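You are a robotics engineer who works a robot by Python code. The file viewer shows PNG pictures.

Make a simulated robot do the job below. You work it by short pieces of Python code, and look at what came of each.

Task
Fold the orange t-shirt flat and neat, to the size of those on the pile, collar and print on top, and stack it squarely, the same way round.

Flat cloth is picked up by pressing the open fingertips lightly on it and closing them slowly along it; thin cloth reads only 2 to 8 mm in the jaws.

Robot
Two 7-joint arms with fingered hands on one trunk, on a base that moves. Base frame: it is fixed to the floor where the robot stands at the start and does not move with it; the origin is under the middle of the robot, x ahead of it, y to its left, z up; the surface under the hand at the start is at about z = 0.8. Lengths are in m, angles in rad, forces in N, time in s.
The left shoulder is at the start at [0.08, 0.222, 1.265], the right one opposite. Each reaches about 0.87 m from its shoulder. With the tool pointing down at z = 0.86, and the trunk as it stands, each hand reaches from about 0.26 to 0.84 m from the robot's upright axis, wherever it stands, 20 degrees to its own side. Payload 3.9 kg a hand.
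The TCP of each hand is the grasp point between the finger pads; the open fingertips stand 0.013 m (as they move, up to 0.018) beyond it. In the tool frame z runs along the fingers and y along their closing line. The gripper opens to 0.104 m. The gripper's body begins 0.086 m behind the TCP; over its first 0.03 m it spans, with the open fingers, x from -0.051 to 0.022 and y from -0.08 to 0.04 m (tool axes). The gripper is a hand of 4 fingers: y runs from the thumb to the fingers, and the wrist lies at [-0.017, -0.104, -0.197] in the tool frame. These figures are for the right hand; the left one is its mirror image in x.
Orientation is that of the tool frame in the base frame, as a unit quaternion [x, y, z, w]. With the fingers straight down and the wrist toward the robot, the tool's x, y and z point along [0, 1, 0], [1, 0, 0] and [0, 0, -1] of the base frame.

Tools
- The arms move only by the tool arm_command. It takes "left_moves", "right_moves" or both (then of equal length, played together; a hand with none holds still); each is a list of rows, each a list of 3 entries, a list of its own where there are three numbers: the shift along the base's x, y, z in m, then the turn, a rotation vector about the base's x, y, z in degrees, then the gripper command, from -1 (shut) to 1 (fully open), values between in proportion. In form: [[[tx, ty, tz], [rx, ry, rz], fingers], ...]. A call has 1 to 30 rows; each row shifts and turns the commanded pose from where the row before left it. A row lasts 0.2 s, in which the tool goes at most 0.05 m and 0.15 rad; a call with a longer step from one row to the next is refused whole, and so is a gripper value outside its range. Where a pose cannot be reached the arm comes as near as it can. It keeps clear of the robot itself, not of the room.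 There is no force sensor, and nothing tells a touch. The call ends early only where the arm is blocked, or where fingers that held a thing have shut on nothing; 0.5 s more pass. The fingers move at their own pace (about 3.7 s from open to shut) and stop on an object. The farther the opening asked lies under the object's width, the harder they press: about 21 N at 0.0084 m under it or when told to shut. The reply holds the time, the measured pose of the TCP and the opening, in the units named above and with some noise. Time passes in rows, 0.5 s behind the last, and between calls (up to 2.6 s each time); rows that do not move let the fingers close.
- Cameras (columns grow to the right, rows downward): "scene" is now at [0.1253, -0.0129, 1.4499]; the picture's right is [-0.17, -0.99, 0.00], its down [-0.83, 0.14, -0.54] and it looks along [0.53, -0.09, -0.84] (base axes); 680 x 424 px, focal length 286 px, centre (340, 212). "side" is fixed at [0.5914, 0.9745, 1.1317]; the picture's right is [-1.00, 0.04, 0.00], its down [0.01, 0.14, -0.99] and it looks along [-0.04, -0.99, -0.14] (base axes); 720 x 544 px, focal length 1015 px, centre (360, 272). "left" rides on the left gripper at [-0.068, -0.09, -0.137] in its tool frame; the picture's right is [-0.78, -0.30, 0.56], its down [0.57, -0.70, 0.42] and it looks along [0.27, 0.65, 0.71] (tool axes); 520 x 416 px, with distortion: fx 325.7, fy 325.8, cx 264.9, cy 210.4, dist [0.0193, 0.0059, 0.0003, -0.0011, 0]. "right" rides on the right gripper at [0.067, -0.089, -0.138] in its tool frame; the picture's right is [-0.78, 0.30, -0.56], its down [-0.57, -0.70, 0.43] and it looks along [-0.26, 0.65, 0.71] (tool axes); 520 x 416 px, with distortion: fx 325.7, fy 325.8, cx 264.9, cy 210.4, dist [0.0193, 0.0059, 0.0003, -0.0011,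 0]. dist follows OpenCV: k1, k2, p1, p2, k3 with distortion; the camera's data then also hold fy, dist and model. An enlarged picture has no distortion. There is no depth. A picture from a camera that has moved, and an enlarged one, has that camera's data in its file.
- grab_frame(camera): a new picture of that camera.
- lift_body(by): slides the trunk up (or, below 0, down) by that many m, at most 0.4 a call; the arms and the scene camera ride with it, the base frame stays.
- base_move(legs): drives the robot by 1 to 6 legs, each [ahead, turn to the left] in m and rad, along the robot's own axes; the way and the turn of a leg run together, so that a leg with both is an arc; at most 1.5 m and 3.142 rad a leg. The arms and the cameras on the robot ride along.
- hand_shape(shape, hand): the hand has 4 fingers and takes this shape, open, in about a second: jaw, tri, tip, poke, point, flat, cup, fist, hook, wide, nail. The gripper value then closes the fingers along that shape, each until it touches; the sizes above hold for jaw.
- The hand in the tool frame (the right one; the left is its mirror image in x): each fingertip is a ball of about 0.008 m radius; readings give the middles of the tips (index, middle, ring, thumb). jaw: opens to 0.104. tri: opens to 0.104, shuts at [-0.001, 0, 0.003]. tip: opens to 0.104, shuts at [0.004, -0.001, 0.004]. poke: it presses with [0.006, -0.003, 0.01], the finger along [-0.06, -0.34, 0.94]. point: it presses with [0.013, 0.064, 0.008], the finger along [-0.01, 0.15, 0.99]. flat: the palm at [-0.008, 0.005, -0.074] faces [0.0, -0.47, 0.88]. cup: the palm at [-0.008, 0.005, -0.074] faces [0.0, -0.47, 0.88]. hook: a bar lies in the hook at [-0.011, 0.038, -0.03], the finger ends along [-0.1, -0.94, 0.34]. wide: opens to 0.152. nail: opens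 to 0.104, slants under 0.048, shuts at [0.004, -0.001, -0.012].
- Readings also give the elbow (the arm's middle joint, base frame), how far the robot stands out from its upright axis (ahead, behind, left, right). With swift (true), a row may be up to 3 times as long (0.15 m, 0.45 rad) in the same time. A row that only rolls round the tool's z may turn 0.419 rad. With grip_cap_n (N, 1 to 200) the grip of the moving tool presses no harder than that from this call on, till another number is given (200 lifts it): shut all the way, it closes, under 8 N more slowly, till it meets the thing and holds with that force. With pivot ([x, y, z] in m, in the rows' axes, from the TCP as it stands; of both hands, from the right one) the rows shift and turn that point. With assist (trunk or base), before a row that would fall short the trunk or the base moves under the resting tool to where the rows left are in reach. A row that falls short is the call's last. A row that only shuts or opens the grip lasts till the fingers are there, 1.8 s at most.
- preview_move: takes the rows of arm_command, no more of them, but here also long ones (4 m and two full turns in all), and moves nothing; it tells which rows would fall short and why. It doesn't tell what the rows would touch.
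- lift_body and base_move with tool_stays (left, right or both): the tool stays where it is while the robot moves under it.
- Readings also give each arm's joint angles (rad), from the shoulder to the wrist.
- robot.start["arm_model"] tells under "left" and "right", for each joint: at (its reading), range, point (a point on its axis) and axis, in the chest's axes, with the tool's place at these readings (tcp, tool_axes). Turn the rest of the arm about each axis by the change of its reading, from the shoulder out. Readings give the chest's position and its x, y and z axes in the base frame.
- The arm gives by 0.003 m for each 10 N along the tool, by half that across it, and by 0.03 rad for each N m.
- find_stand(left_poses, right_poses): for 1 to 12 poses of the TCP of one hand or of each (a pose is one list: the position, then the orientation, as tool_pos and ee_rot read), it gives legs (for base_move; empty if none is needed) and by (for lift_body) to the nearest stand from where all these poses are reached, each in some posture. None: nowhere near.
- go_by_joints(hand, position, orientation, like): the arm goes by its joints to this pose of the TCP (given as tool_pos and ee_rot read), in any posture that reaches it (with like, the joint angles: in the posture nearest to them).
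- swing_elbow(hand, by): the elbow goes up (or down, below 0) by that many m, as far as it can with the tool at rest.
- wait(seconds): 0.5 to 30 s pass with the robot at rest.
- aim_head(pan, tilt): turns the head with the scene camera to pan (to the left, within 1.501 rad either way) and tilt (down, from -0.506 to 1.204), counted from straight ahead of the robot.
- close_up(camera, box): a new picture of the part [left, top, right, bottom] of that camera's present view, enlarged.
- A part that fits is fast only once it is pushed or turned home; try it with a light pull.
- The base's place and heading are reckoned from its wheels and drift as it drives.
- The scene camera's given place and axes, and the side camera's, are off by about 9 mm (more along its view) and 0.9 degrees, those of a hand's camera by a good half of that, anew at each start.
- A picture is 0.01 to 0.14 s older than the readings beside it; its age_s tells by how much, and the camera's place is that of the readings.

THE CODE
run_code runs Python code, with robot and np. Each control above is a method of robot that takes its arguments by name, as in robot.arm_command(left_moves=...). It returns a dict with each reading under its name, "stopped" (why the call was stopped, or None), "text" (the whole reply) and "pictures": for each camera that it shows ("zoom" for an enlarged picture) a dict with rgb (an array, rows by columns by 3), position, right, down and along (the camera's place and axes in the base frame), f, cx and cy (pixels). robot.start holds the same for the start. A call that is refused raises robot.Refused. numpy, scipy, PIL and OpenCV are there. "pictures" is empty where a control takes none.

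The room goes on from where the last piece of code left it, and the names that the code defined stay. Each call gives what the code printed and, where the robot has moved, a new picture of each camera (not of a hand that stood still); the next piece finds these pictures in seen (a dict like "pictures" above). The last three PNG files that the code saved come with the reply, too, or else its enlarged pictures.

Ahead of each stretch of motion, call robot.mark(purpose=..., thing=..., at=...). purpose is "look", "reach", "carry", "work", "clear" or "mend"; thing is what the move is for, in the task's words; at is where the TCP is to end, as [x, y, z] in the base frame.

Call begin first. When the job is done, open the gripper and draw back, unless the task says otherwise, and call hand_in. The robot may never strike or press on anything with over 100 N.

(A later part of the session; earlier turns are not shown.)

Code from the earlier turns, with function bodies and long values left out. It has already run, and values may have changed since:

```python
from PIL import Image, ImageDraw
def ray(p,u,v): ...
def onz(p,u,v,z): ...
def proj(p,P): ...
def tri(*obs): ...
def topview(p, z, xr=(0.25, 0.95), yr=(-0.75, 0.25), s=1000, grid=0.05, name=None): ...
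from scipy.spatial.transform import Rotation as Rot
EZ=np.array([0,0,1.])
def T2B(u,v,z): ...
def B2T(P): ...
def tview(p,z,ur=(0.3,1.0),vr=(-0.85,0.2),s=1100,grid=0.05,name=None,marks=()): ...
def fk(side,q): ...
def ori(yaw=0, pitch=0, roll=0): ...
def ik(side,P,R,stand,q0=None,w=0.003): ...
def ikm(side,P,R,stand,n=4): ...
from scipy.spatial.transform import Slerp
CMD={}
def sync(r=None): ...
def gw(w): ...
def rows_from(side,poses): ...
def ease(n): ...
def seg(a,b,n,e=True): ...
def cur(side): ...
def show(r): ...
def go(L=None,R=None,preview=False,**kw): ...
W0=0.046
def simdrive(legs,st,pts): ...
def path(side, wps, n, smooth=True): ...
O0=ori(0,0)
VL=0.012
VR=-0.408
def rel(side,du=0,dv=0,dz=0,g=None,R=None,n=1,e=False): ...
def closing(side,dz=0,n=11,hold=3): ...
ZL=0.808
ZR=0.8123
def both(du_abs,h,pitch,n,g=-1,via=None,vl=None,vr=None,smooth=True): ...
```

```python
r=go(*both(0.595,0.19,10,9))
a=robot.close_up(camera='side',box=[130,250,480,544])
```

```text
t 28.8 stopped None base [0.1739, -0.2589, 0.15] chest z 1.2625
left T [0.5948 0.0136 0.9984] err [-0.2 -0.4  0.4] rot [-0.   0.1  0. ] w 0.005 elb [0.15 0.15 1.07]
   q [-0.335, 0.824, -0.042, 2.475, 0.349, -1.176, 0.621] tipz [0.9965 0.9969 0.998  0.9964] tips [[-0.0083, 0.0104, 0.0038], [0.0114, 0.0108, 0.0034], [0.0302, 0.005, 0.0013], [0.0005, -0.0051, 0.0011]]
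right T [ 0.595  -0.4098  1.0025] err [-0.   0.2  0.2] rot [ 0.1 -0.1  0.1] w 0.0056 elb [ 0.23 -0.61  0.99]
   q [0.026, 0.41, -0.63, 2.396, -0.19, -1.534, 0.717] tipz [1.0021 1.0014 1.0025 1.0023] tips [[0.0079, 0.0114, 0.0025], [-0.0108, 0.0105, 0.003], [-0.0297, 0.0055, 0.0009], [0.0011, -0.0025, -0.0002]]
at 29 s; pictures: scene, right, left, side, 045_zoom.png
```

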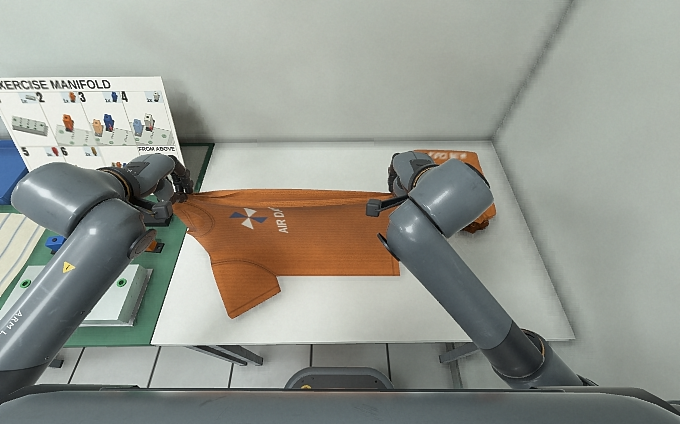

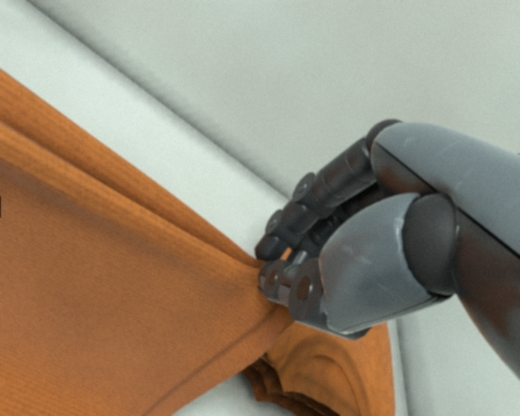

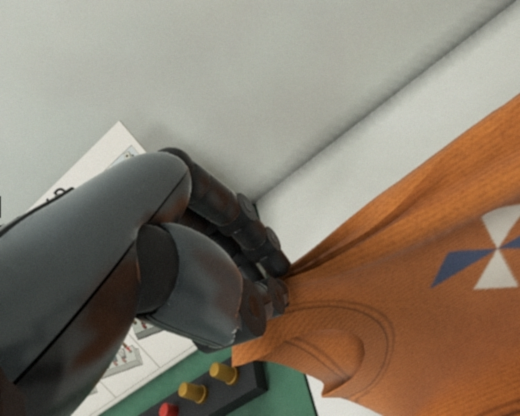

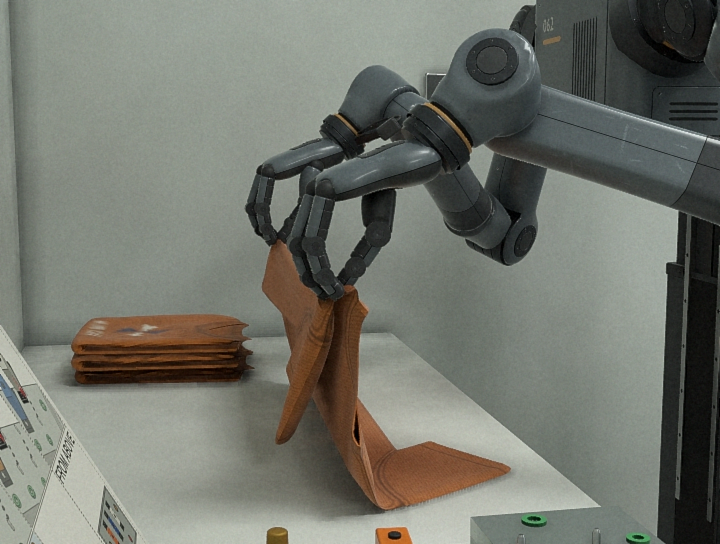

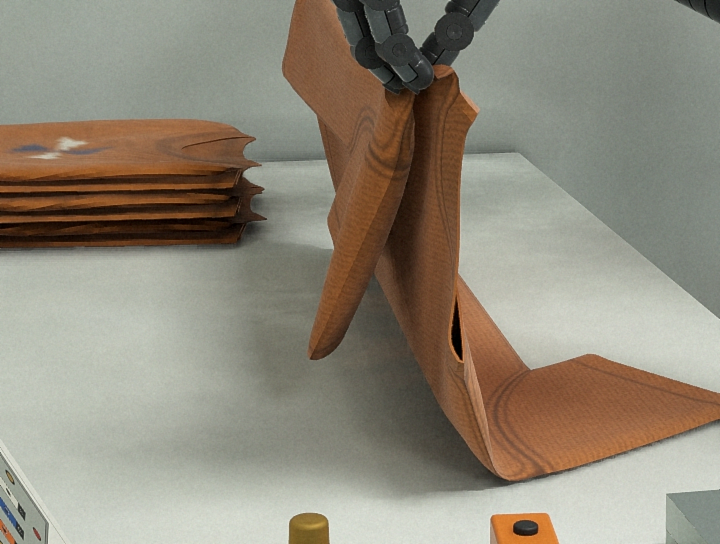

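```python
def onv(p,x,y,v):
    o,d=ray(p,x,y);o=B2T(o);d=B2T(d);return (o+d*(v-o[1])/d[1]).round(4)
sd=seen['side']
print('pinchL',onv(sd,335,295,0.014),'pinchR',onv(sd,275,242,-0.41),'sleeve tip',onv(sd,281,444,-0.055),'hem flap',onv(sd,262,287,-0.43),'foot',onv(sd,385,510,0.025),'near tip',onv(sd,511,468,-0.052))
go(*both(0.80,0.01,-10,14),preview=True)
r=go(*both(0.655,0.168,-5,5))
a=robot.close_up(camera='side',box=[100,250,450,544])
```

```text
pinchL [0.5915 0.014  0.9875] pinchR [ 0.5932 -0.41    0.9862] sleeve tip [ 0.6314 -0.055   0.8352] hem flap [ 0.6084 -0.43    0.9259] foot [0.5491 0.025  0.7945] near tip [ 0.4037 -0.052   0.797 ]
every row is in reach
left fingertips at the last pose, as now bent (base frame): [[0.797, 0.138, 0.813], [0.795, 0.157, 0.813], [0.787, 0.175, 0.817], [0.782, 0.144, 0.818]]
right fingertips at the last pose, as now bent (base frame): [[0.865, -0.264, 0.818], [0.868, -0.283, 0.818], [0.867, -0.303, 0.821], [0.854, -0.273, 0.823]]
t 33.0 stopped None base [0.1739, -0.2589, 0.15] chest z 1.2623
left T [0.6557 0.0137 0.9756] err [ 0.7 -0.3 -0.4] rot [0.  0.1 0.2] w 0.005 elb [0.26 0.16 1.08]
   q [0.08, 0.885, -0.19, 2.168, 0.62, -1.415, 0.611] tipz [0.9716 0.9713 0.9739 0.975 ] tips [[-0.0076, 0.01, 0.0031], [0.0114, 0.0108, 0.0034], [0.0302, 0.005, 0.0013], [0.0005, -0.0051, 0.0011]]
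right T [ 0.6563 -0.41    0.9798] err [ 1.3  0.  -0.5] rot [0.  0.1 0. ] w 0.0053 elb [ 0.31 -0.58  1.  ]
   q [0.298, 0.298, -0.483, 2.08, 0.105, -1.714, 0.63] tipz [0.9763 0.9759 0.9784 0.9802] tips [[0.0079, 0.0114, 0.0025], [-0.0108, 0.0105, 0.003], [-0.0297, 0.0055, 0.0009], [0.0011, -0.0025, -0.0002]]
at 33 s; pictures: scene, right, left, side, 049_zoom.png
```

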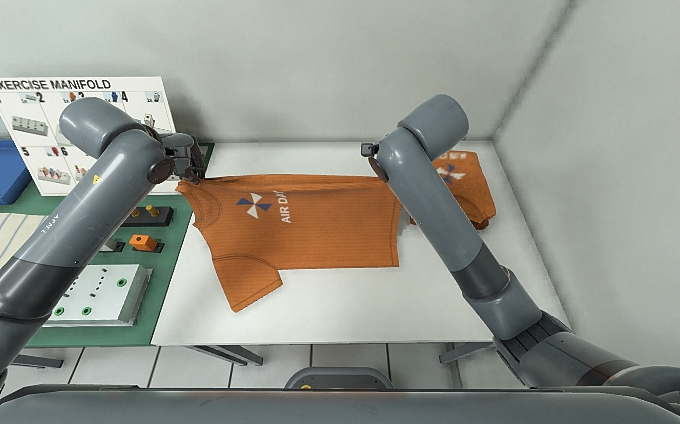

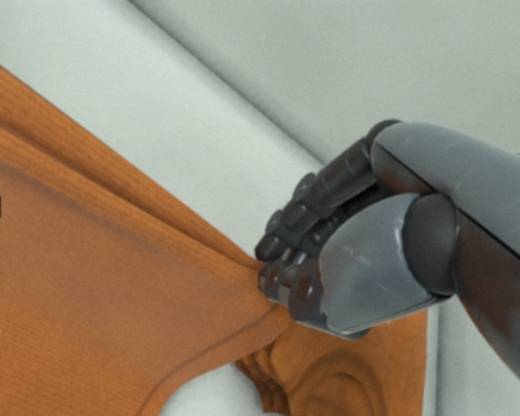

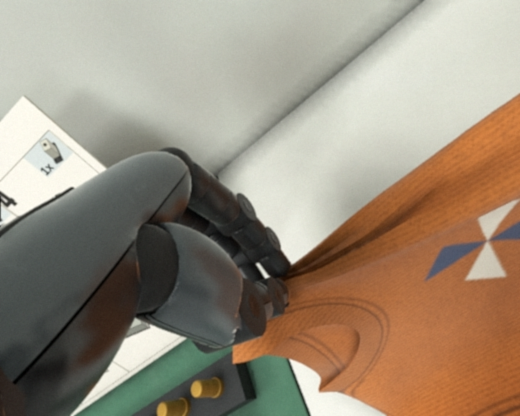

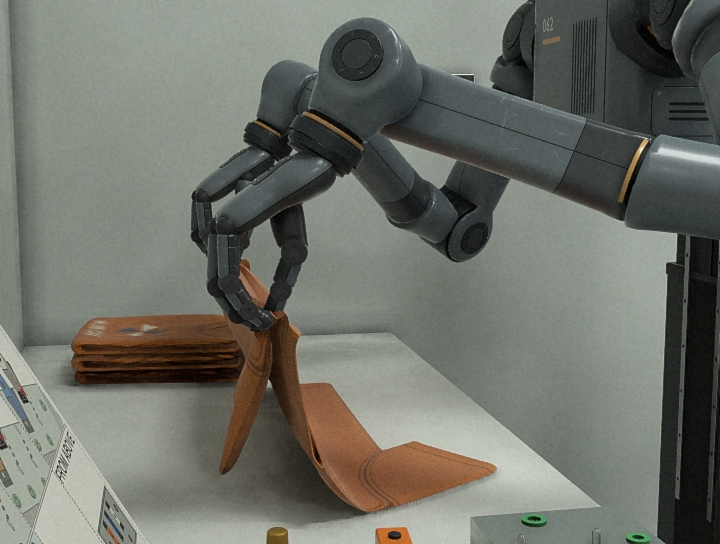

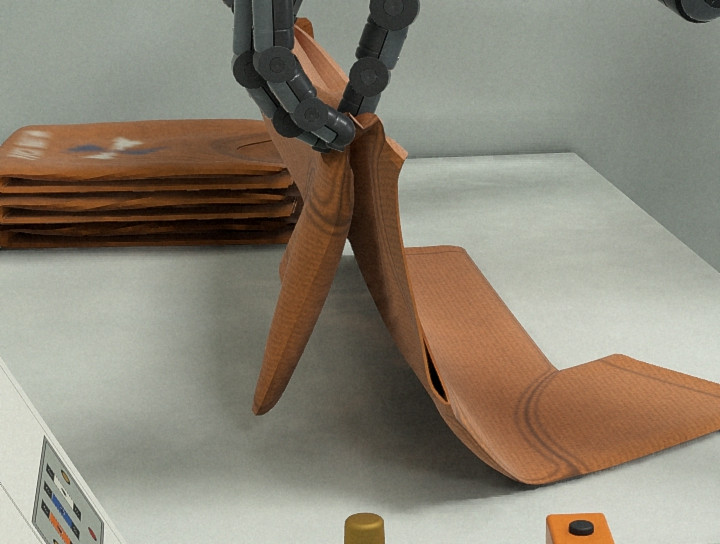

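```python
sd=seen['side'];print('sleeve tip',onv(sd,224,474,-0.055))
r=go(*both(0.72,0.12,-10,6,via=[(0.685,0.145)]))
a=robot.close_up(camera='side',box=[80,250,430,544])
```

```text
sleeve tip [ 0.6852 -0.055   0.8096]
t 35.6 stopped None base [0.1739, -0.2589, 0.15] chest z 1.2627
left T [0.7197 0.0133 0.9283] err [-0.3 -0.7  0.3] rot [-0.1 -0.1  0.1] w 0.0048 elb [0.32 0.13 1.08]
   q [0.316, 0.803, -0.347, 1.817, 0.641, -1.361, 0.538] tipz [0.9235 0.9231 0.9269 0.9281] tips [[-0.0076, 0.01, 0.0031], [0.0114, 0.0108, 0.0034], [0.0295, 0.0046, 0.0006], [0.0005, -0.0051, 0.0011]]
right T [ 0.7201 -0.4096  0.9328] err [0.1 0.4 0.5] rot [ 0.1 -0.3 -0.1] w 0.0053 elb [ 0.35 -0.56  1.02]
   q [0.449, 0.276, -0.464, 1.733, 0.201, -1.58, 0.606] tipz [0.9284 0.9281 0.931  0.9334] tips [[0.0079, 0.0114, 0.0025], [-0.0108, 0.0105, 0.003], [-0.0297, 0.0055, 0.0009], [0.0011, -0.0025, -0.0002]]
at 36 s; pictures: scene, right, left, side, 052_zoom.png
```

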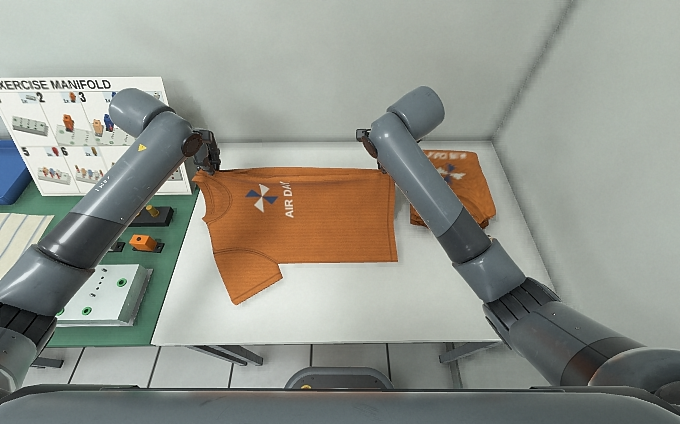

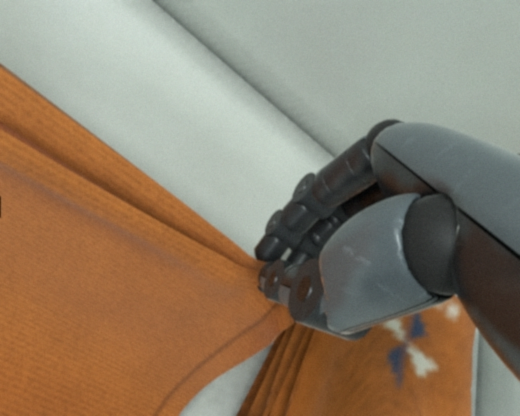

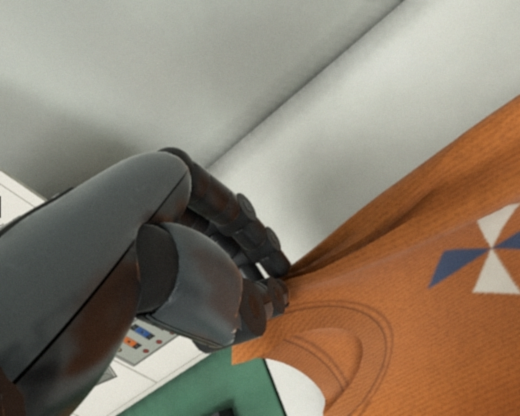

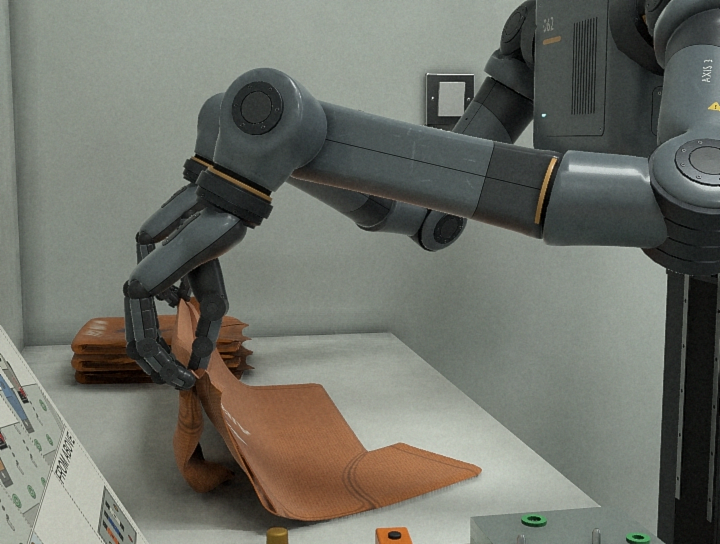

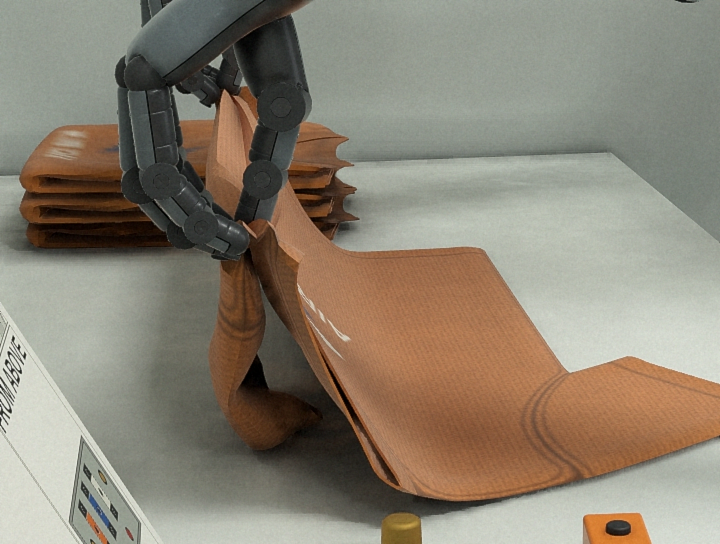

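```python
go(*both(0.825,0.012,-8,14),preview=True)
r=go(*both(0.79,0.038,-10,9,via=[(0.74,0.065)]))
a=robot.close_up(camera='side',box=[40,280,380,544])
```

```text
every row is in reach
left fingertips at the last pose, as now bent (base frame): [[0.822, 0.142, 0.816], [0.82, 0.161, 0.815], [0.812, 0.179, 0.82], [0.807, 0.148, 0.82]]
right fingertips at the last pose, as now bent (base frame): [[0.89, -0.26, 0.82], [0.892, -0.279, 0.82], [0.892, -0.298, 0.824], [0.878, -0.269, 0.825]]
t 38.6 stopped None base [0.1739, -0.2589, 0.15] chest z 1.2627
left T [0.7898 0.0135 0.846 ] err [-0.2 -0.5 -0. ] rot [ 0.2 -0.1 -0.1] w 0.0048 elb [0.37 0.08 1.07]
   q [0.51, 0.646, -0.487, 1.339, 0.602, -1.122, 0.429] tipz [0.8412 0.8408 0.8447 0.8458] tips [[-0.0076, 0.01, 0.0031], [0.0114, 0.0108, 0.0034], [0.0295, 0.0046, 0.0006], [0.0005, -0.0051, 0.0011]]
right T [ 0.7903 -0.4099  0.85  ] err [ 0.3  0.1 -0.3] rot [ 0.2 -0.2 -0.2] w 0.0053 elb [ 0.39 -0.54  1.04]
   q [0.595, 0.222, -0.501, 1.257, 0.23, -1.255, 0.579] tipz [0.8456 0.8452 0.8481 0.8506] tips [[0.0079, 0.0114, 0.0025], [-0.0108, 0.0105, 0.003], [-0.0297, 0.0055, 0.0009], [0.0011, -0.0025, -0.0002]]
at 39 s; pictures: scene, right, left, side, 056_zoom.png
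```

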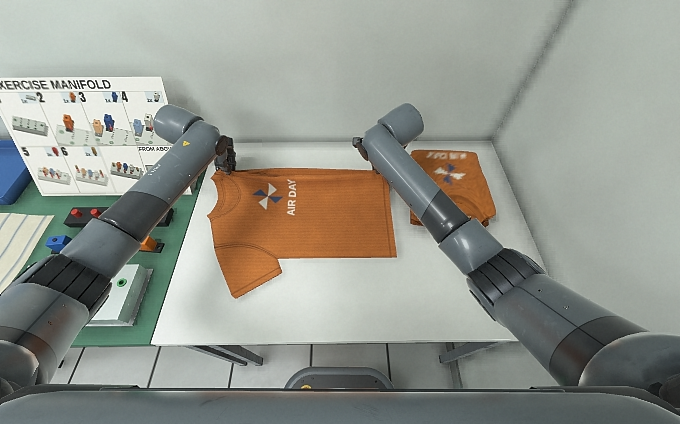

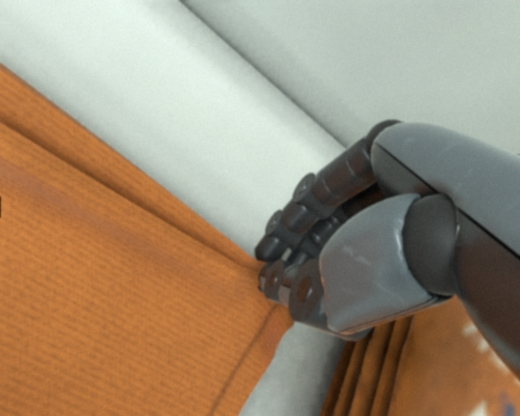

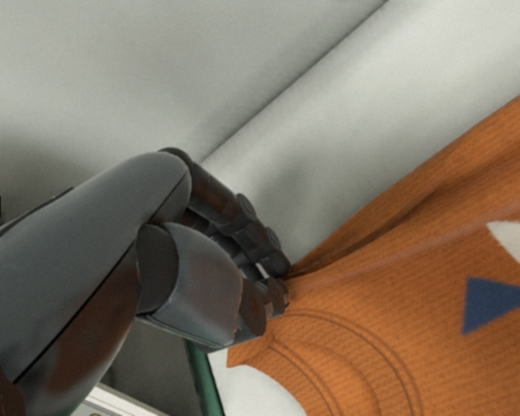

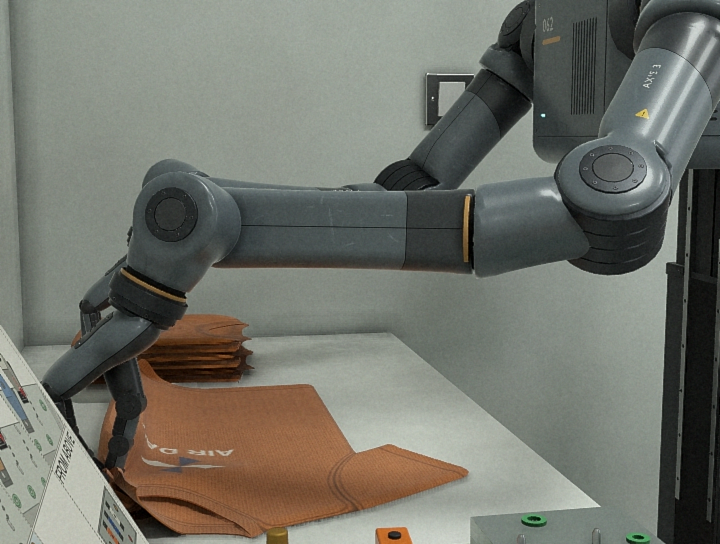

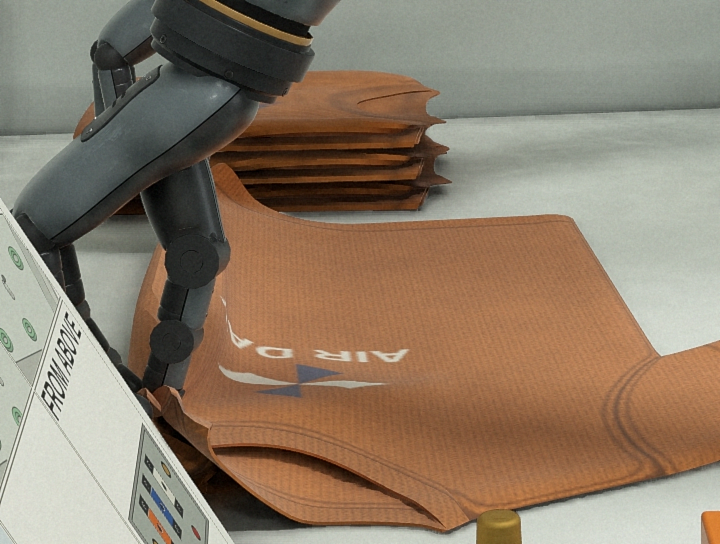

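```python
r=go(*both(0.817,0.012,-8,4))
a=robot.close_up(camera='side',box=[40,320,300,544])
robot.mark(purpose='clear',thing='orange t-shirt, let go of the far fold',at=[float(x) for x in T2B(0.83,VR,ZR+0.05)])
def opening(side,w,du,dz,n=7,dv=0):
    a=cur(side);return [(a[0]+T2B(du,dv,dz)*(i+1)/n,a[1],gw(0.005+(w-0.005)*(i+1)/n)) for i in range(n)]
Lo=opening('left',W0,0.018,0.0);Ro=opening('right',W0,0.018,0.0)
Lo+=seg(Lo[-1],(Lo[-1][0]+T2B(-0.005,0,0.045),ori(0,-4),gw(W0)),4);Ro+=seg(Ro[-1],(Ro[-1][0]+T2B(-0.005,0,0.045),ori(0,-4),gw(W0)),4)
go(Lo,Ro,preview=True)
```

```text
t 42.3 stopped None base [0.1739, -0.2589, 0.15] chest z 1.2628
left T [0.8163 0.0139 0.8207] err [-0.7 -0.1  0.7] rot [-0.1  0.2  0. ] w 0.0048 elb [0.39 0.06 1.07]
   q [0.586, 0.579, -0.524, 1.136, 0.597, -0.997, 0.387] tipz [0.8162 0.8158 0.8194 0.8203] tips [[-0.0076, 0.01, 0.0031], [0.0114, 0.0108, 0.0034], [0.0295, 0.0046, 0.0006], [0.0005, -0.0051, 0.0011]]
right T [ 0.8168 -0.4097  0.8244] err [-0.2  0.3  0.1] rot [ 0.2 -0.1 -0.2] w 0.0053 elb [ 0.41 -0.54  1.06]
   q [0.681, 0.234, -0.592, 1.066, 0.286, -1.091, 0.623] tipz [0.8204 0.8199 0.8226 0.8249] tips [[0.0079, 0.0114, 0.0025], [-0.0108, 0.0105, 0.003], [-0.0297, 0.0055, 0.0009], [0.0011, -0.0025, -0.0002]]
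every row is in reach
left fingertips at the last pose, as now bent (base frame): [[0.827, 0.143, 0.862], [0.825, 0.162, 0.861], [0.816, 0.18, 0.865], [0.811, 0.149, 0.865]]
right fingertips at the last pose, as now bent (base frame): [[0.895, -0.259, 0.866], [0.897, -0.278, 0.866], [0.897, -0.298, 0.869], [0.883, -0.268, 0.869]]
at 42 s; pictures: scene, right, left, side, 059_zoom.png
```

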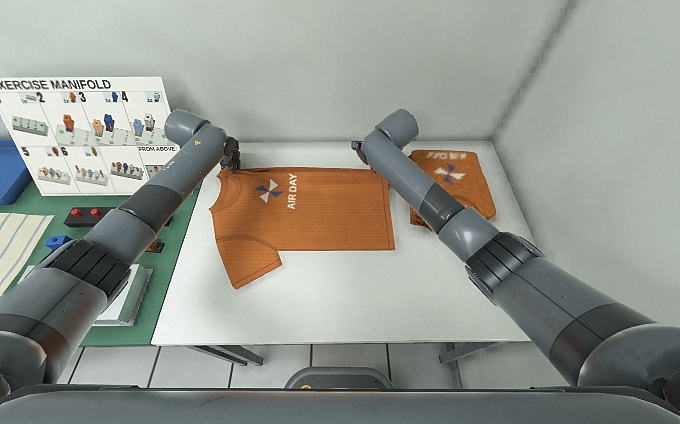

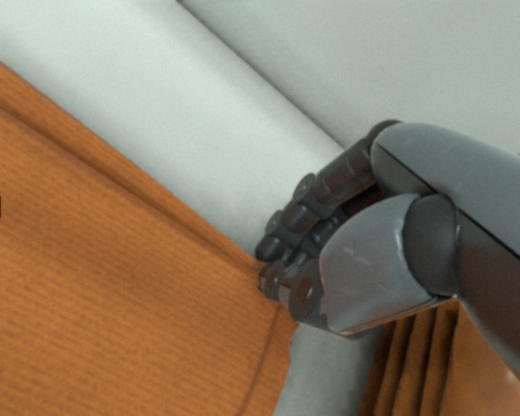

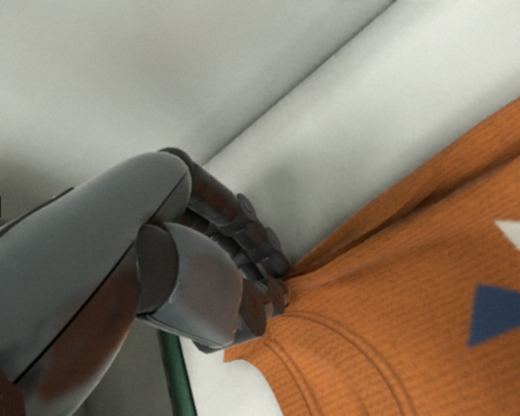

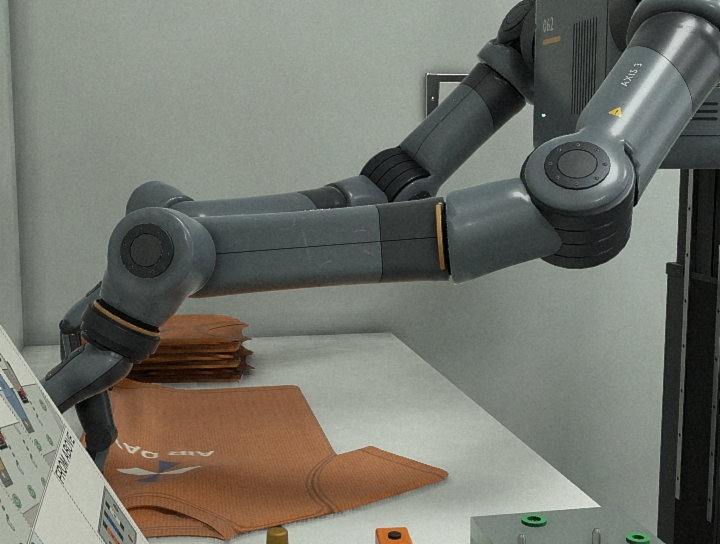

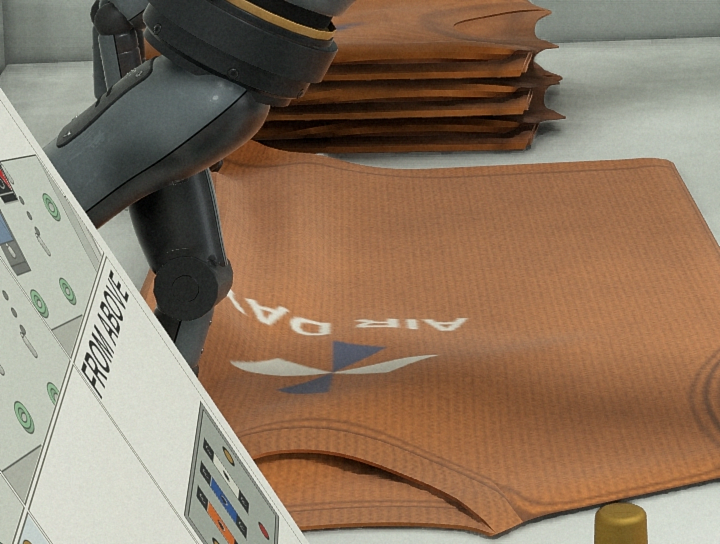

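```python
UN=0.645
def cont(last,wps,n,smooth=True):
    P=[last[0]]+[w[0] for w in wps];s=ease(n) if smooth else np.arange(1,n+1)/n
    sl=Slerp([0,1],Rot.from_matrix([last[1],wps[-1][1]]));out=[]
    for t in s:
        Q=list(P)
        while len(Q)>1:Q=[Q[i]*(1-t)+Q[i+1]*t for i in range(len(Q)-1)]
        out.append((Q[0],sl(min(t,1)).as_matrix(),last[2]+(wps[-1][2]-last[2])*t))
    return out
Lo=opening('left',W0,0.018,0.0);Ro=opening('right',W0,0.018,0.0)
Lo+=cont(Lo[-1],[(T2B(0.835,VL,0.92),O0,gw(W0)),(T2B(0.72,VL,0.90),O0,gw(W0)),(T2B(UN+0.01,VL,0.875),O0,gw(W0))],11)
Ro+=cont(Ro[-1],[(T2B(0.835,VR,0.92),O0,gw(W0)),(T2B(0.72,VR,0.90),O0,gw(W0)),(T2B(UN+0.01,VR,0.875),O0,gw(W0))],11)
txt=robot.preview_move(left_moves=rows_from('left',Lo),right_moves=rows_from('right',Ro))['text'];print(txt)
if txt.startswith('every row'):
    r=go(Lo,Ro)
    z=robot.close_up(camera='scene',box=[170,120,520,350])['pictures']['zoom'];tview(z,0.802,ur=(0.4,0.95),vr=(-0.55,0.15),s=1500,name='t0.png')
    Image.fromarray(robot.close_up(camera='side',box=[40,320,460,544])['pictures']['zoom']['rgb']).save('s.png')
```

```text
every row is in reach
left fingertips at the last pose, as now bent (base frame): [[0.655, 0.113, 0.872], [0.653, 0.132, 0.871], [0.644, 0.149, 0.875], [0.639, 0.118, 0.874]]
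right fingertips at the last pose, as now bent (base frame): [[0.723, -0.286, 0.872], [0.725, -0.305, 0.872], [0.724, -0.324, 0.875], [0.71, -0.295, 0.875]]
t 46.5 stopped None base [0.1739, -0.2589, 0.15] chest z 1.2622
left T [0.6556 0.0121 0.8758] err [0.6 0.1 0.8] rot [ 0.1 -0.2 -0.1] w 0.0454 elb [0.22 0.14 1.06]
   q [-0.058, 0.813, -0.332, 2.033, 0.363, -1.075, 0.635] tipz [0.871  0.8712 0.8759 0.873 ] tips [[-0.0094, 0.031, 0.0049], [0.0118, 0.0308, 0.0047], [0.0326, 0.0315, 0.0001], [0.0002, -0.0327, 0.0027]]
right T [ 0.6549 -0.4081  0.8748] err [-0.1 -0.1 -0.2] rot [-0.1 -0.2 -0.2] w 0.0459 elb [ 0.26 -0.61  0.99]
   q [0.14, 0.403, -0.637, 1.957, -0.031, -1.325, 0.768] tipz [0.8713 0.8707 0.8747 0.8731] tips [[0.0094, 0.031, 0.0036], [-0.011, 0.0308, 0.0042], [-0.0321, 0.032, 0.0003], [0.0002, -0.0308, 0.0016]]
at 46 s; pictures: scene, right, left, side, t0.png, s.png
```

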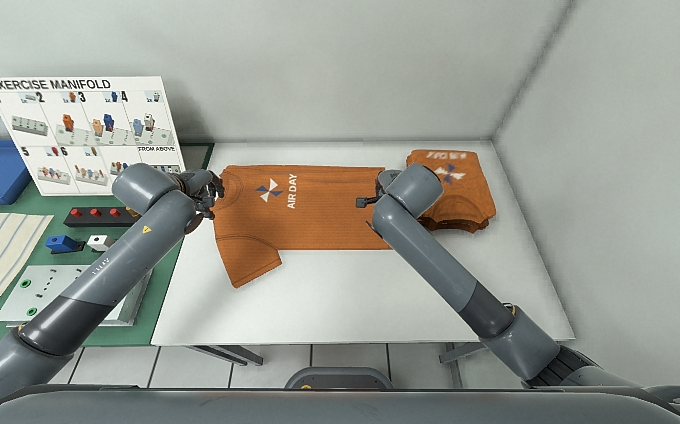

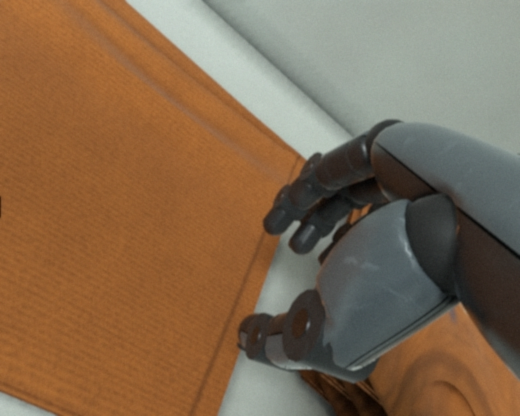

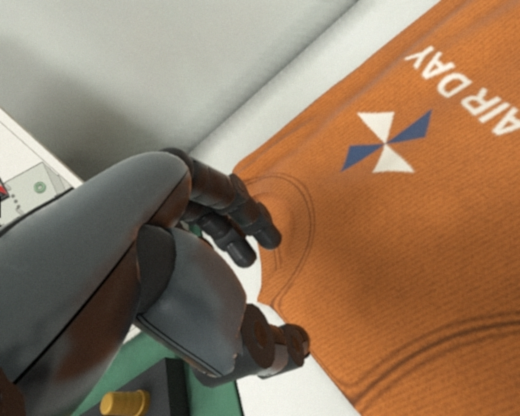

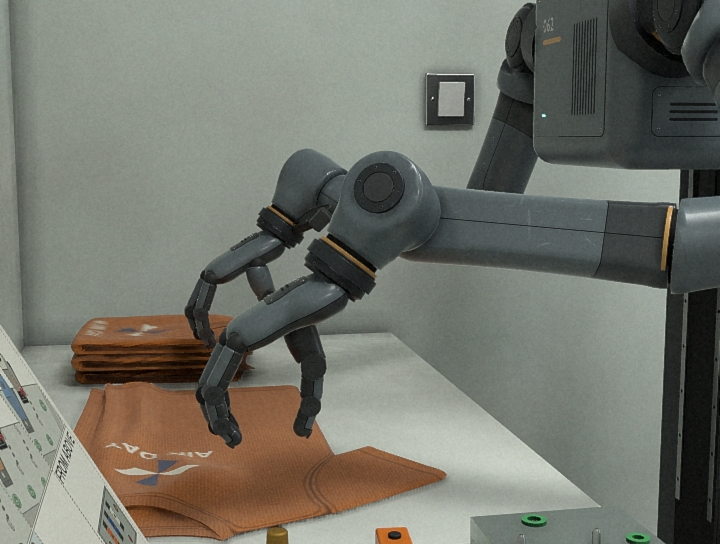

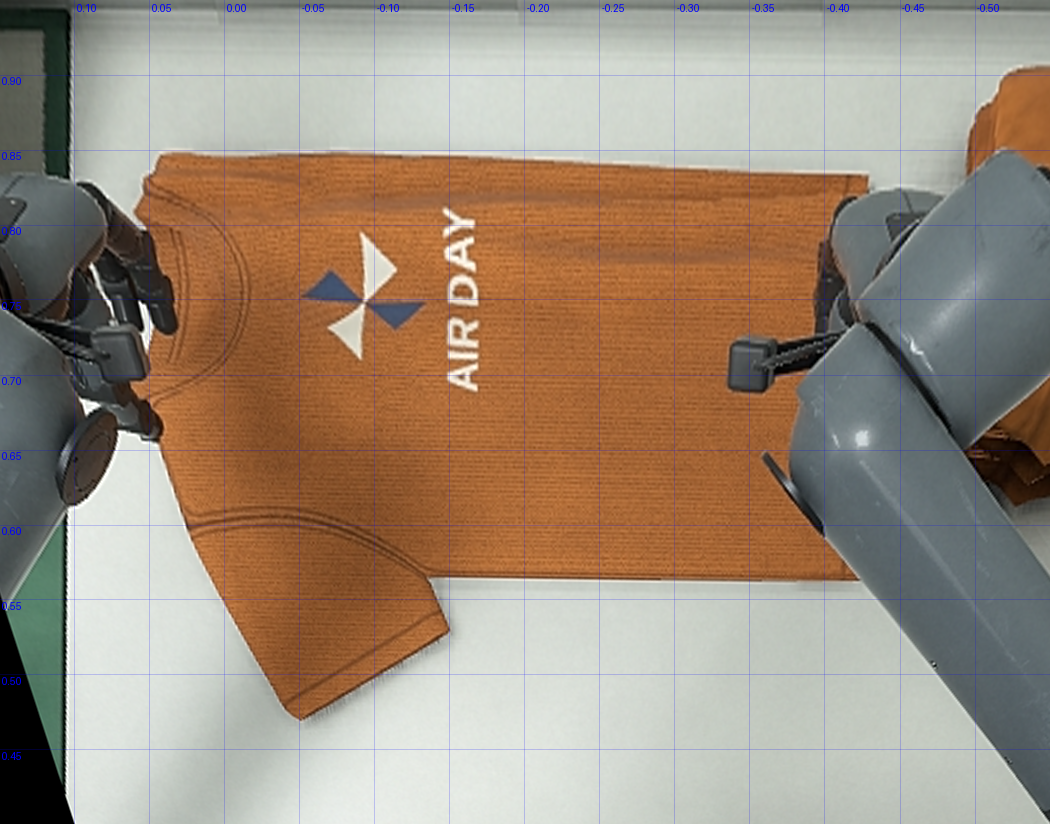

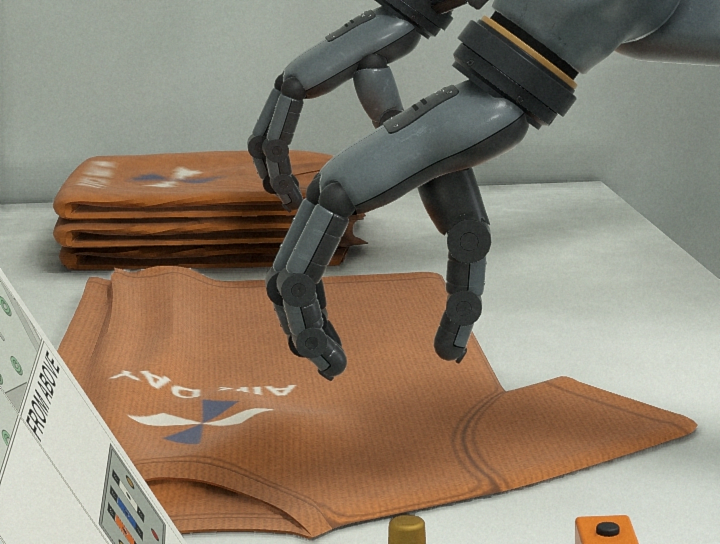

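```python
UN=0.649;VL=0.011;VR=-0.406
robot.mark(purpose='reach',thing='orange t-shirt, near fold line at shoulder and hem',at=[float(x) for x in T2B(UN,VR,ZR)])
def down(side,P,n=7):
    a=cur(side);out=seg(a,(P+EZ*0.009,a[1],a[2]),n-3);return out+seg(out[-1],(P,a[1],a[2]),3,False)
r=go(down('left',T2B(UN,VL,ZL-0.002)),down('right',T2B(UN-0.001,VR,ZR-0.002)))
```

```text
t 48.1 stopped None base [0.1739, -0.2589, 0.15] chest z 1.2623
left T [0.6485 0.0109 0.8088] err [-0.5 -0.1  2.8] rot [ 0.3 -0.3 -0.2] w 0.0456 elb [0.21 0.12 1.04]
   q [-0.084, 0.733, -0.403, 1.881, 0.255, -0.922, 0.632] tipz [0.804  0.8052 0.8091 0.8059] tips [[-0.0094, 0.031, 0.0049], [0.0114, 0.03, 0.0038], [0.0326, 0.0315, 0.0001], [0.0002, -0.0327, 0.0027]]
right T [ 0.6481 -0.4063  0.8117] err [ 0.1 -0.3  1.4] rot [-0.1 -0.2 -0.2] w 0.0462 elb [ 0.25 -0.6   0.99]
   q [0.086, 0.386, -0.681, 1.813, -0.106, -1.152, 0.815] tipz [0.8082 0.8076 0.8116 0.8087] tips [[0.0094, 0.031, 0.0036], [-0.011, 0.0308, 0.0042], [-0.0321, 0.032, 0.0003], [0.0003, -0.0325, 0.0029]]
at 48 s; pictures: scene, right, left, side
```

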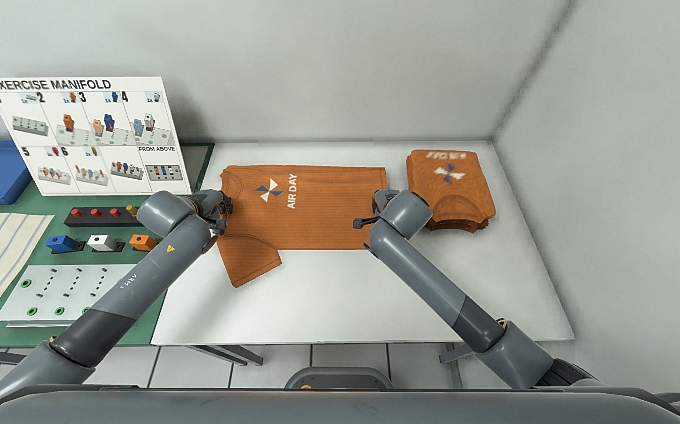

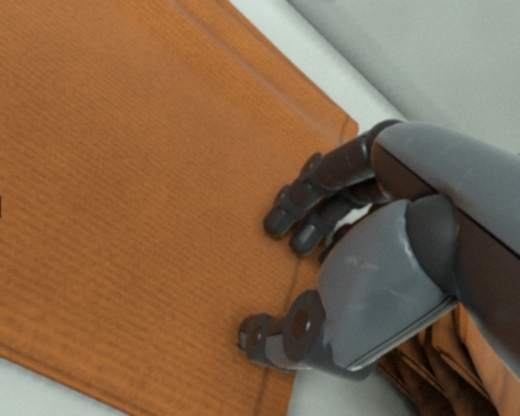

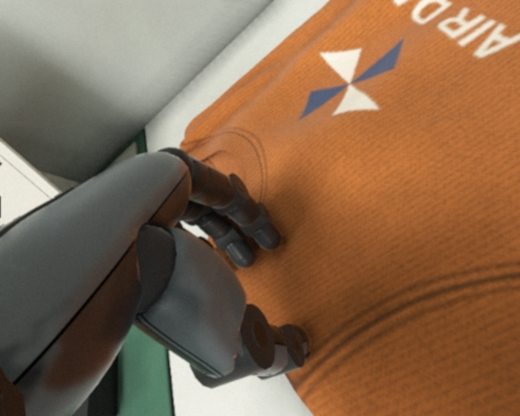

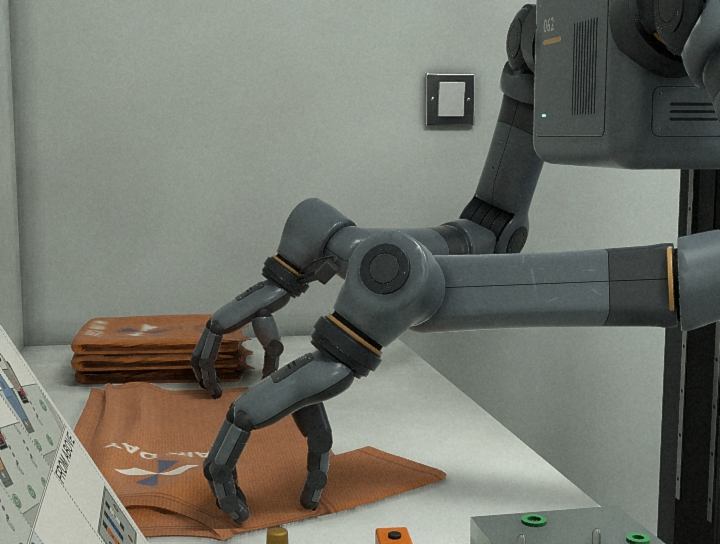

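```python
robot.mark(purpose='work',thing='orange t-shirt, pinch the near fold line',at=[float(x) for x in T2B(UN+0.017,VR,ZR)])
def closing(side,dz=0,d=(0,0),n=11,hold=3):
    a=cur(side);out=[]
    for i in range(n+hold):
        t=min(1,(i+1)/n);out.append((a[0]+EZ*dz*min(1,(i+1)/2)+T2B(d[0],d[1],0)*t,a[1],a[2]+(-1-a[2])*t))
    return out
r=go(closing('left',0,(0.017,0)),closing('right',-0.0007,(0.018,0)))
a=robot.close_up(camera='side',box=[80,340,460,544])
```

```text
t 51.3 stopped None base [0.1739, -0.2589, 0.15] chest z 1.2625
left T [0.6648 0.0113 0.8078] err [-1.2  0.3  1.8] rot [ 0.2 -0.3 -0.2] w 0.0095 elb [0.23 0.12 1.04]
   q [-0.031, 0.721, -0.414, 1.827, 0.274, -0.922, 0.62] tipz [0.8048 0.805  0.8074 0.8081] tips [[-0.0076, 0.0111, 0.003], [0.0111, 0.0106, 0.0029], [0.03, 0.0074, 0.0006], [-0.0018, -0.0047, -0.0003]]
right T [ 0.6656 -0.4059  0.8115] err [-0.4  0.1  1.9] rot [-0.1 -0.2 -0.2] w 0.0073 elb [ 0.26 -0.6   0.99]
   q [0.14, 0.384, -0.681, 1.758, -0.075, -1.141, 0.82] tipz [0.8088 0.8089 0.8129 0.8103] tips [[0.0082, 0.0107, 0.0027], [-0.0108, 0.0118, 0.0027], [-0.0291, 0.0066, -0.0013], [0.0004, -0.0043, 0.0012]]
at 51 s; pictures: scene, right, left, side, 070_zoom.png
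```

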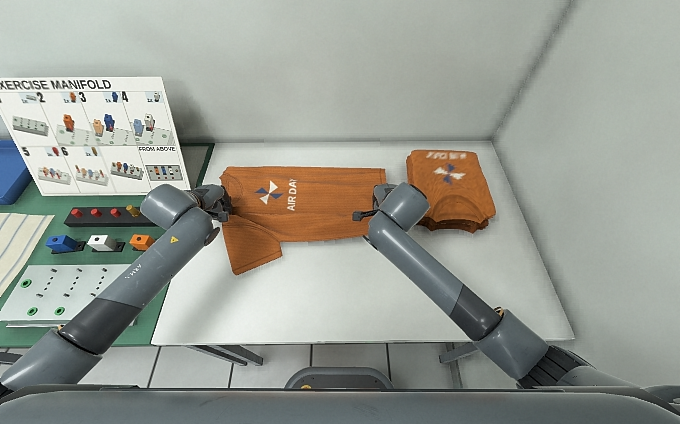

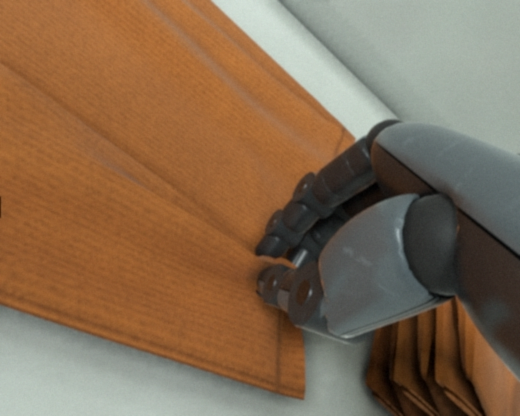

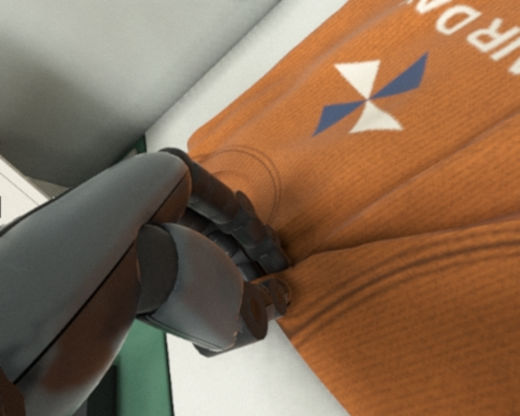

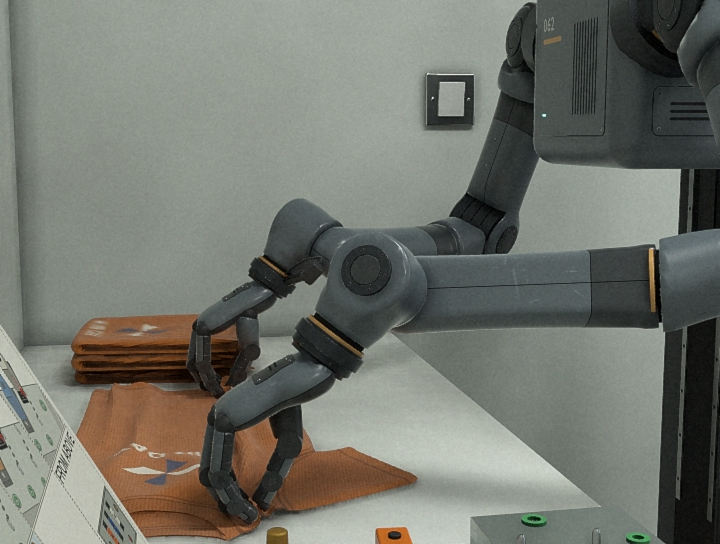

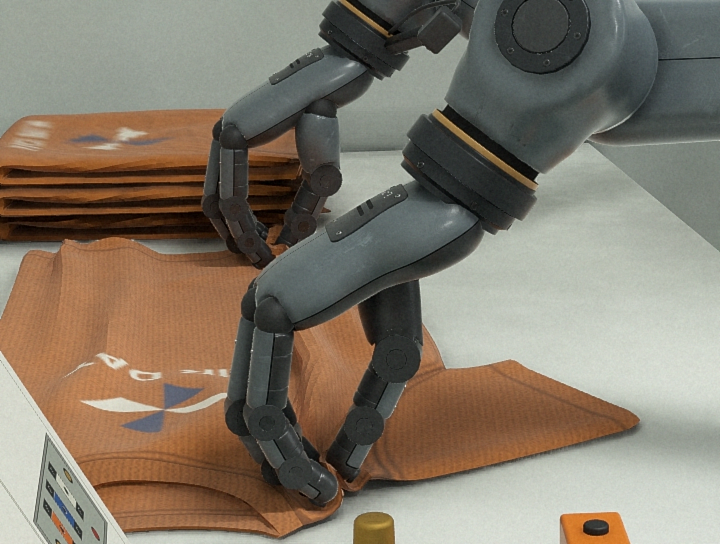

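```python
go(*both(0.845,0.178,5,14),preview=True)
robot.mark(purpose='work',thing='orange t-shirt, fold the near side under',at=[float(x) for x in T2B(0.845,VR,ZR+0.178)])
r=go(*both(0.735,0.10,2,8,via=[(0.672,0.045)]))
a=robot.close_up(camera='side',box=[60,280,400,544])
```

```text
every row is in reach
left fingertips at the last pose, as now bent (base frame): [[0.843, 0.146, 0.984], [0.84, 0.164, 0.984], [0.834, 0.183, 0.987], [0.826, 0.15, 0.986]]
right fingertips at the last pose, as now bent (base frame): [[0.91, -0.255, 0.989], [0.914, -0.273, 0.988], [0.912, -0.293, 0.991], [0.895, -0.264, 0.989]]
t 56.2 stopped None base [0.1739, -0.2589, 0.15] chest z 1.2627
left T [0.7346 0.0139 0.9077] err [-0.4  0.9 -0.3] rot [ 0.2 -0.1 -0.1] w 0.0059 elb [0.29 0.13 1.06]
   q [0.199, 0.787, -0.365, 1.838, 0.449, -1.098, 0.588] tipz [0.9042 0.9041 0.9081 0.9064] tips [[-0.0077, 0.012, 0.0039], [0.0117, 0.0107, 0.004], [0.03, 0.0065, -0.0001], [-0.0005, -0.005, 0.0011]]
right T [ 0.7354 -0.4073  0.9121] err [ 0.4  0.7 -0.2] rot [ 0.1 -0.  -0.3] w 0.0064 elb [ 0.33 -0.59  1.01]
   q [0.365, 0.36, -0.572, 1.763, 0.072, -1.319, 0.724] tipz [0.909  0.9084 0.9125 0.9107] tips [[0.0088, 0.0107, 0.0035], [-0.0113, 0.0117, 0.0041], [-0.0301, 0.0064, -0.0002], [0.0004, -0.0043, 0.0012]]
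at 56 s; pictures: scene, right, left, side, 074_zoom.png
```

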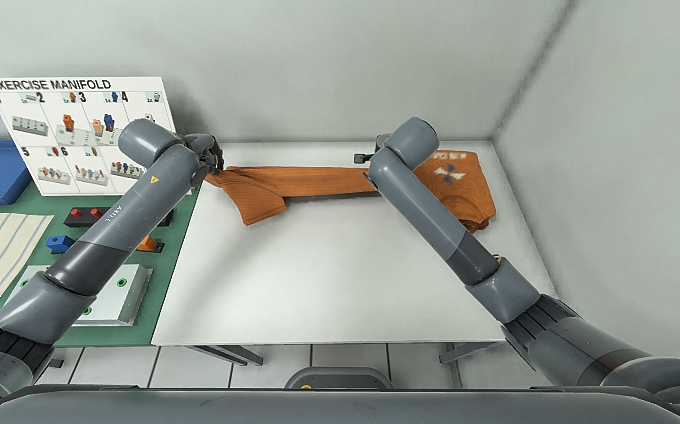

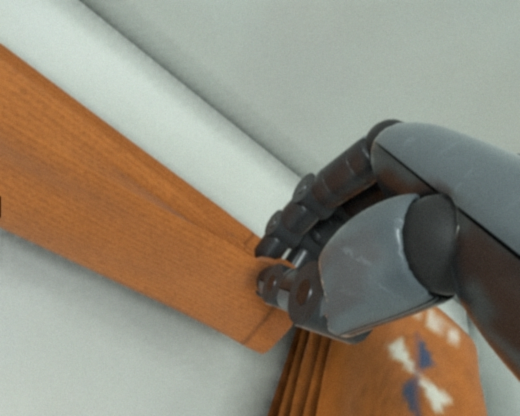

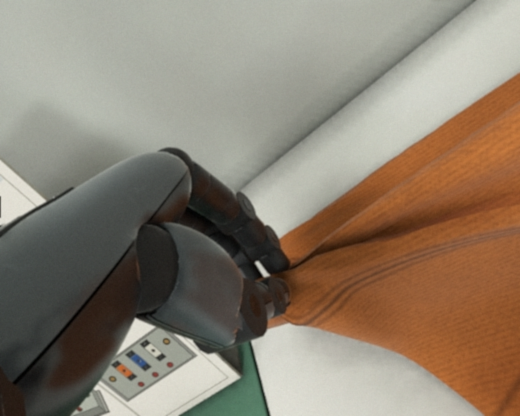

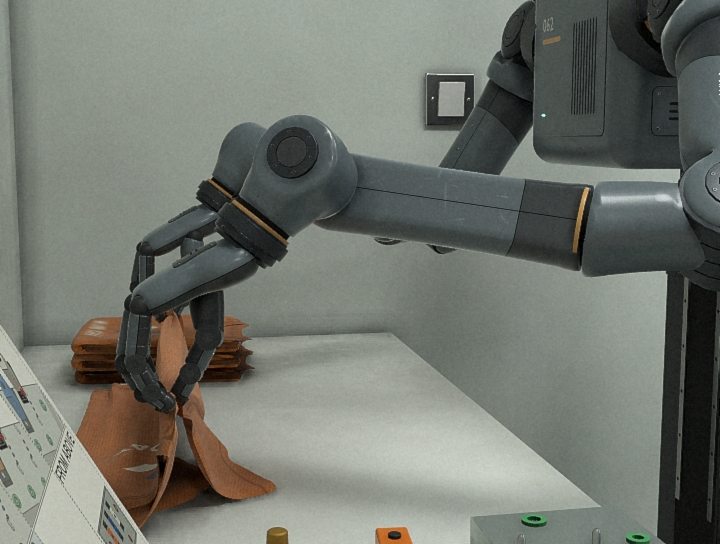

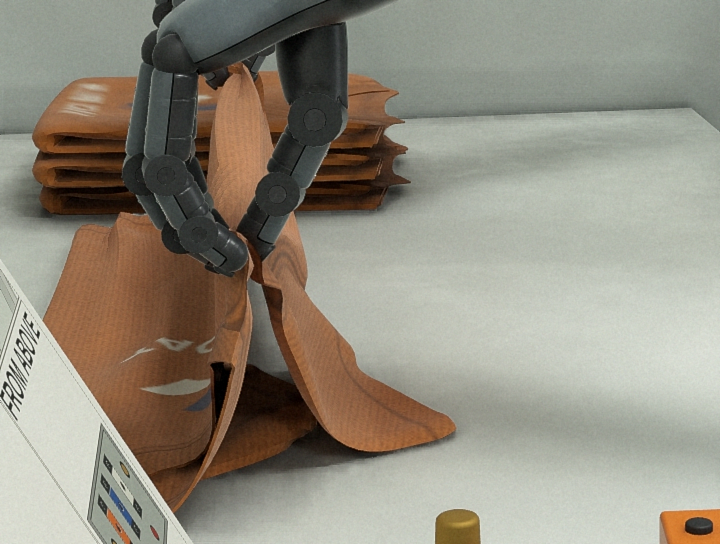

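```python
r=go(*both(0.835,0.176,8,8,via=[(0.775,0.155)]))
a=robot.close_up(camera='side',box=[0,250,340,544])
z=robot.close_up(camera='scene',box=[180,120,430,260])
```

```text
t 58.7 stopped None base [0.1739, -0.2589, 0.15] chest z 1.2628
left T [0.835  0.0129 0.9844] err [ 0.  -0.1  0.4] rot [ 0.   0.  -0.1] w 0.0059 elb [0.37 0.11 1.09]
   q [0.51, 0.74, -0.379, 1.588, 0.511, -1.084, 0.515] tipz [0.9822 0.9819 0.9854 0.9826] tips [[-0.0077, 0.012, 0.0039], [0.0117, 0.0107, 0.004], [0.03, 0.0065, -0.0001], [-0.0005, -0.005, 0.0011]]
right T [ 0.8353 -0.4077  0.9886] err [0.3 0.3 0.3] rot [-0.  -0.1 -0.1] w 0.0062 elb [ 0.41 -0.57  1.06]
   q [0.658, 0.339, -0.518, 1.51, 0.154, -1.251, 0.684] tipz [0.9866 0.9862 0.9897 0.9868] tips [[0.0088, 0.0107, 0.0035], [-0.0113, 0.0117, 0.0041], [-0.0301, 0.0064, -0.0002], [0.0004, -0.0043, 0.0012]]
at 59 s; pictures: scene, right, left, side, 077_zoom.png, 078_zoom.png
```

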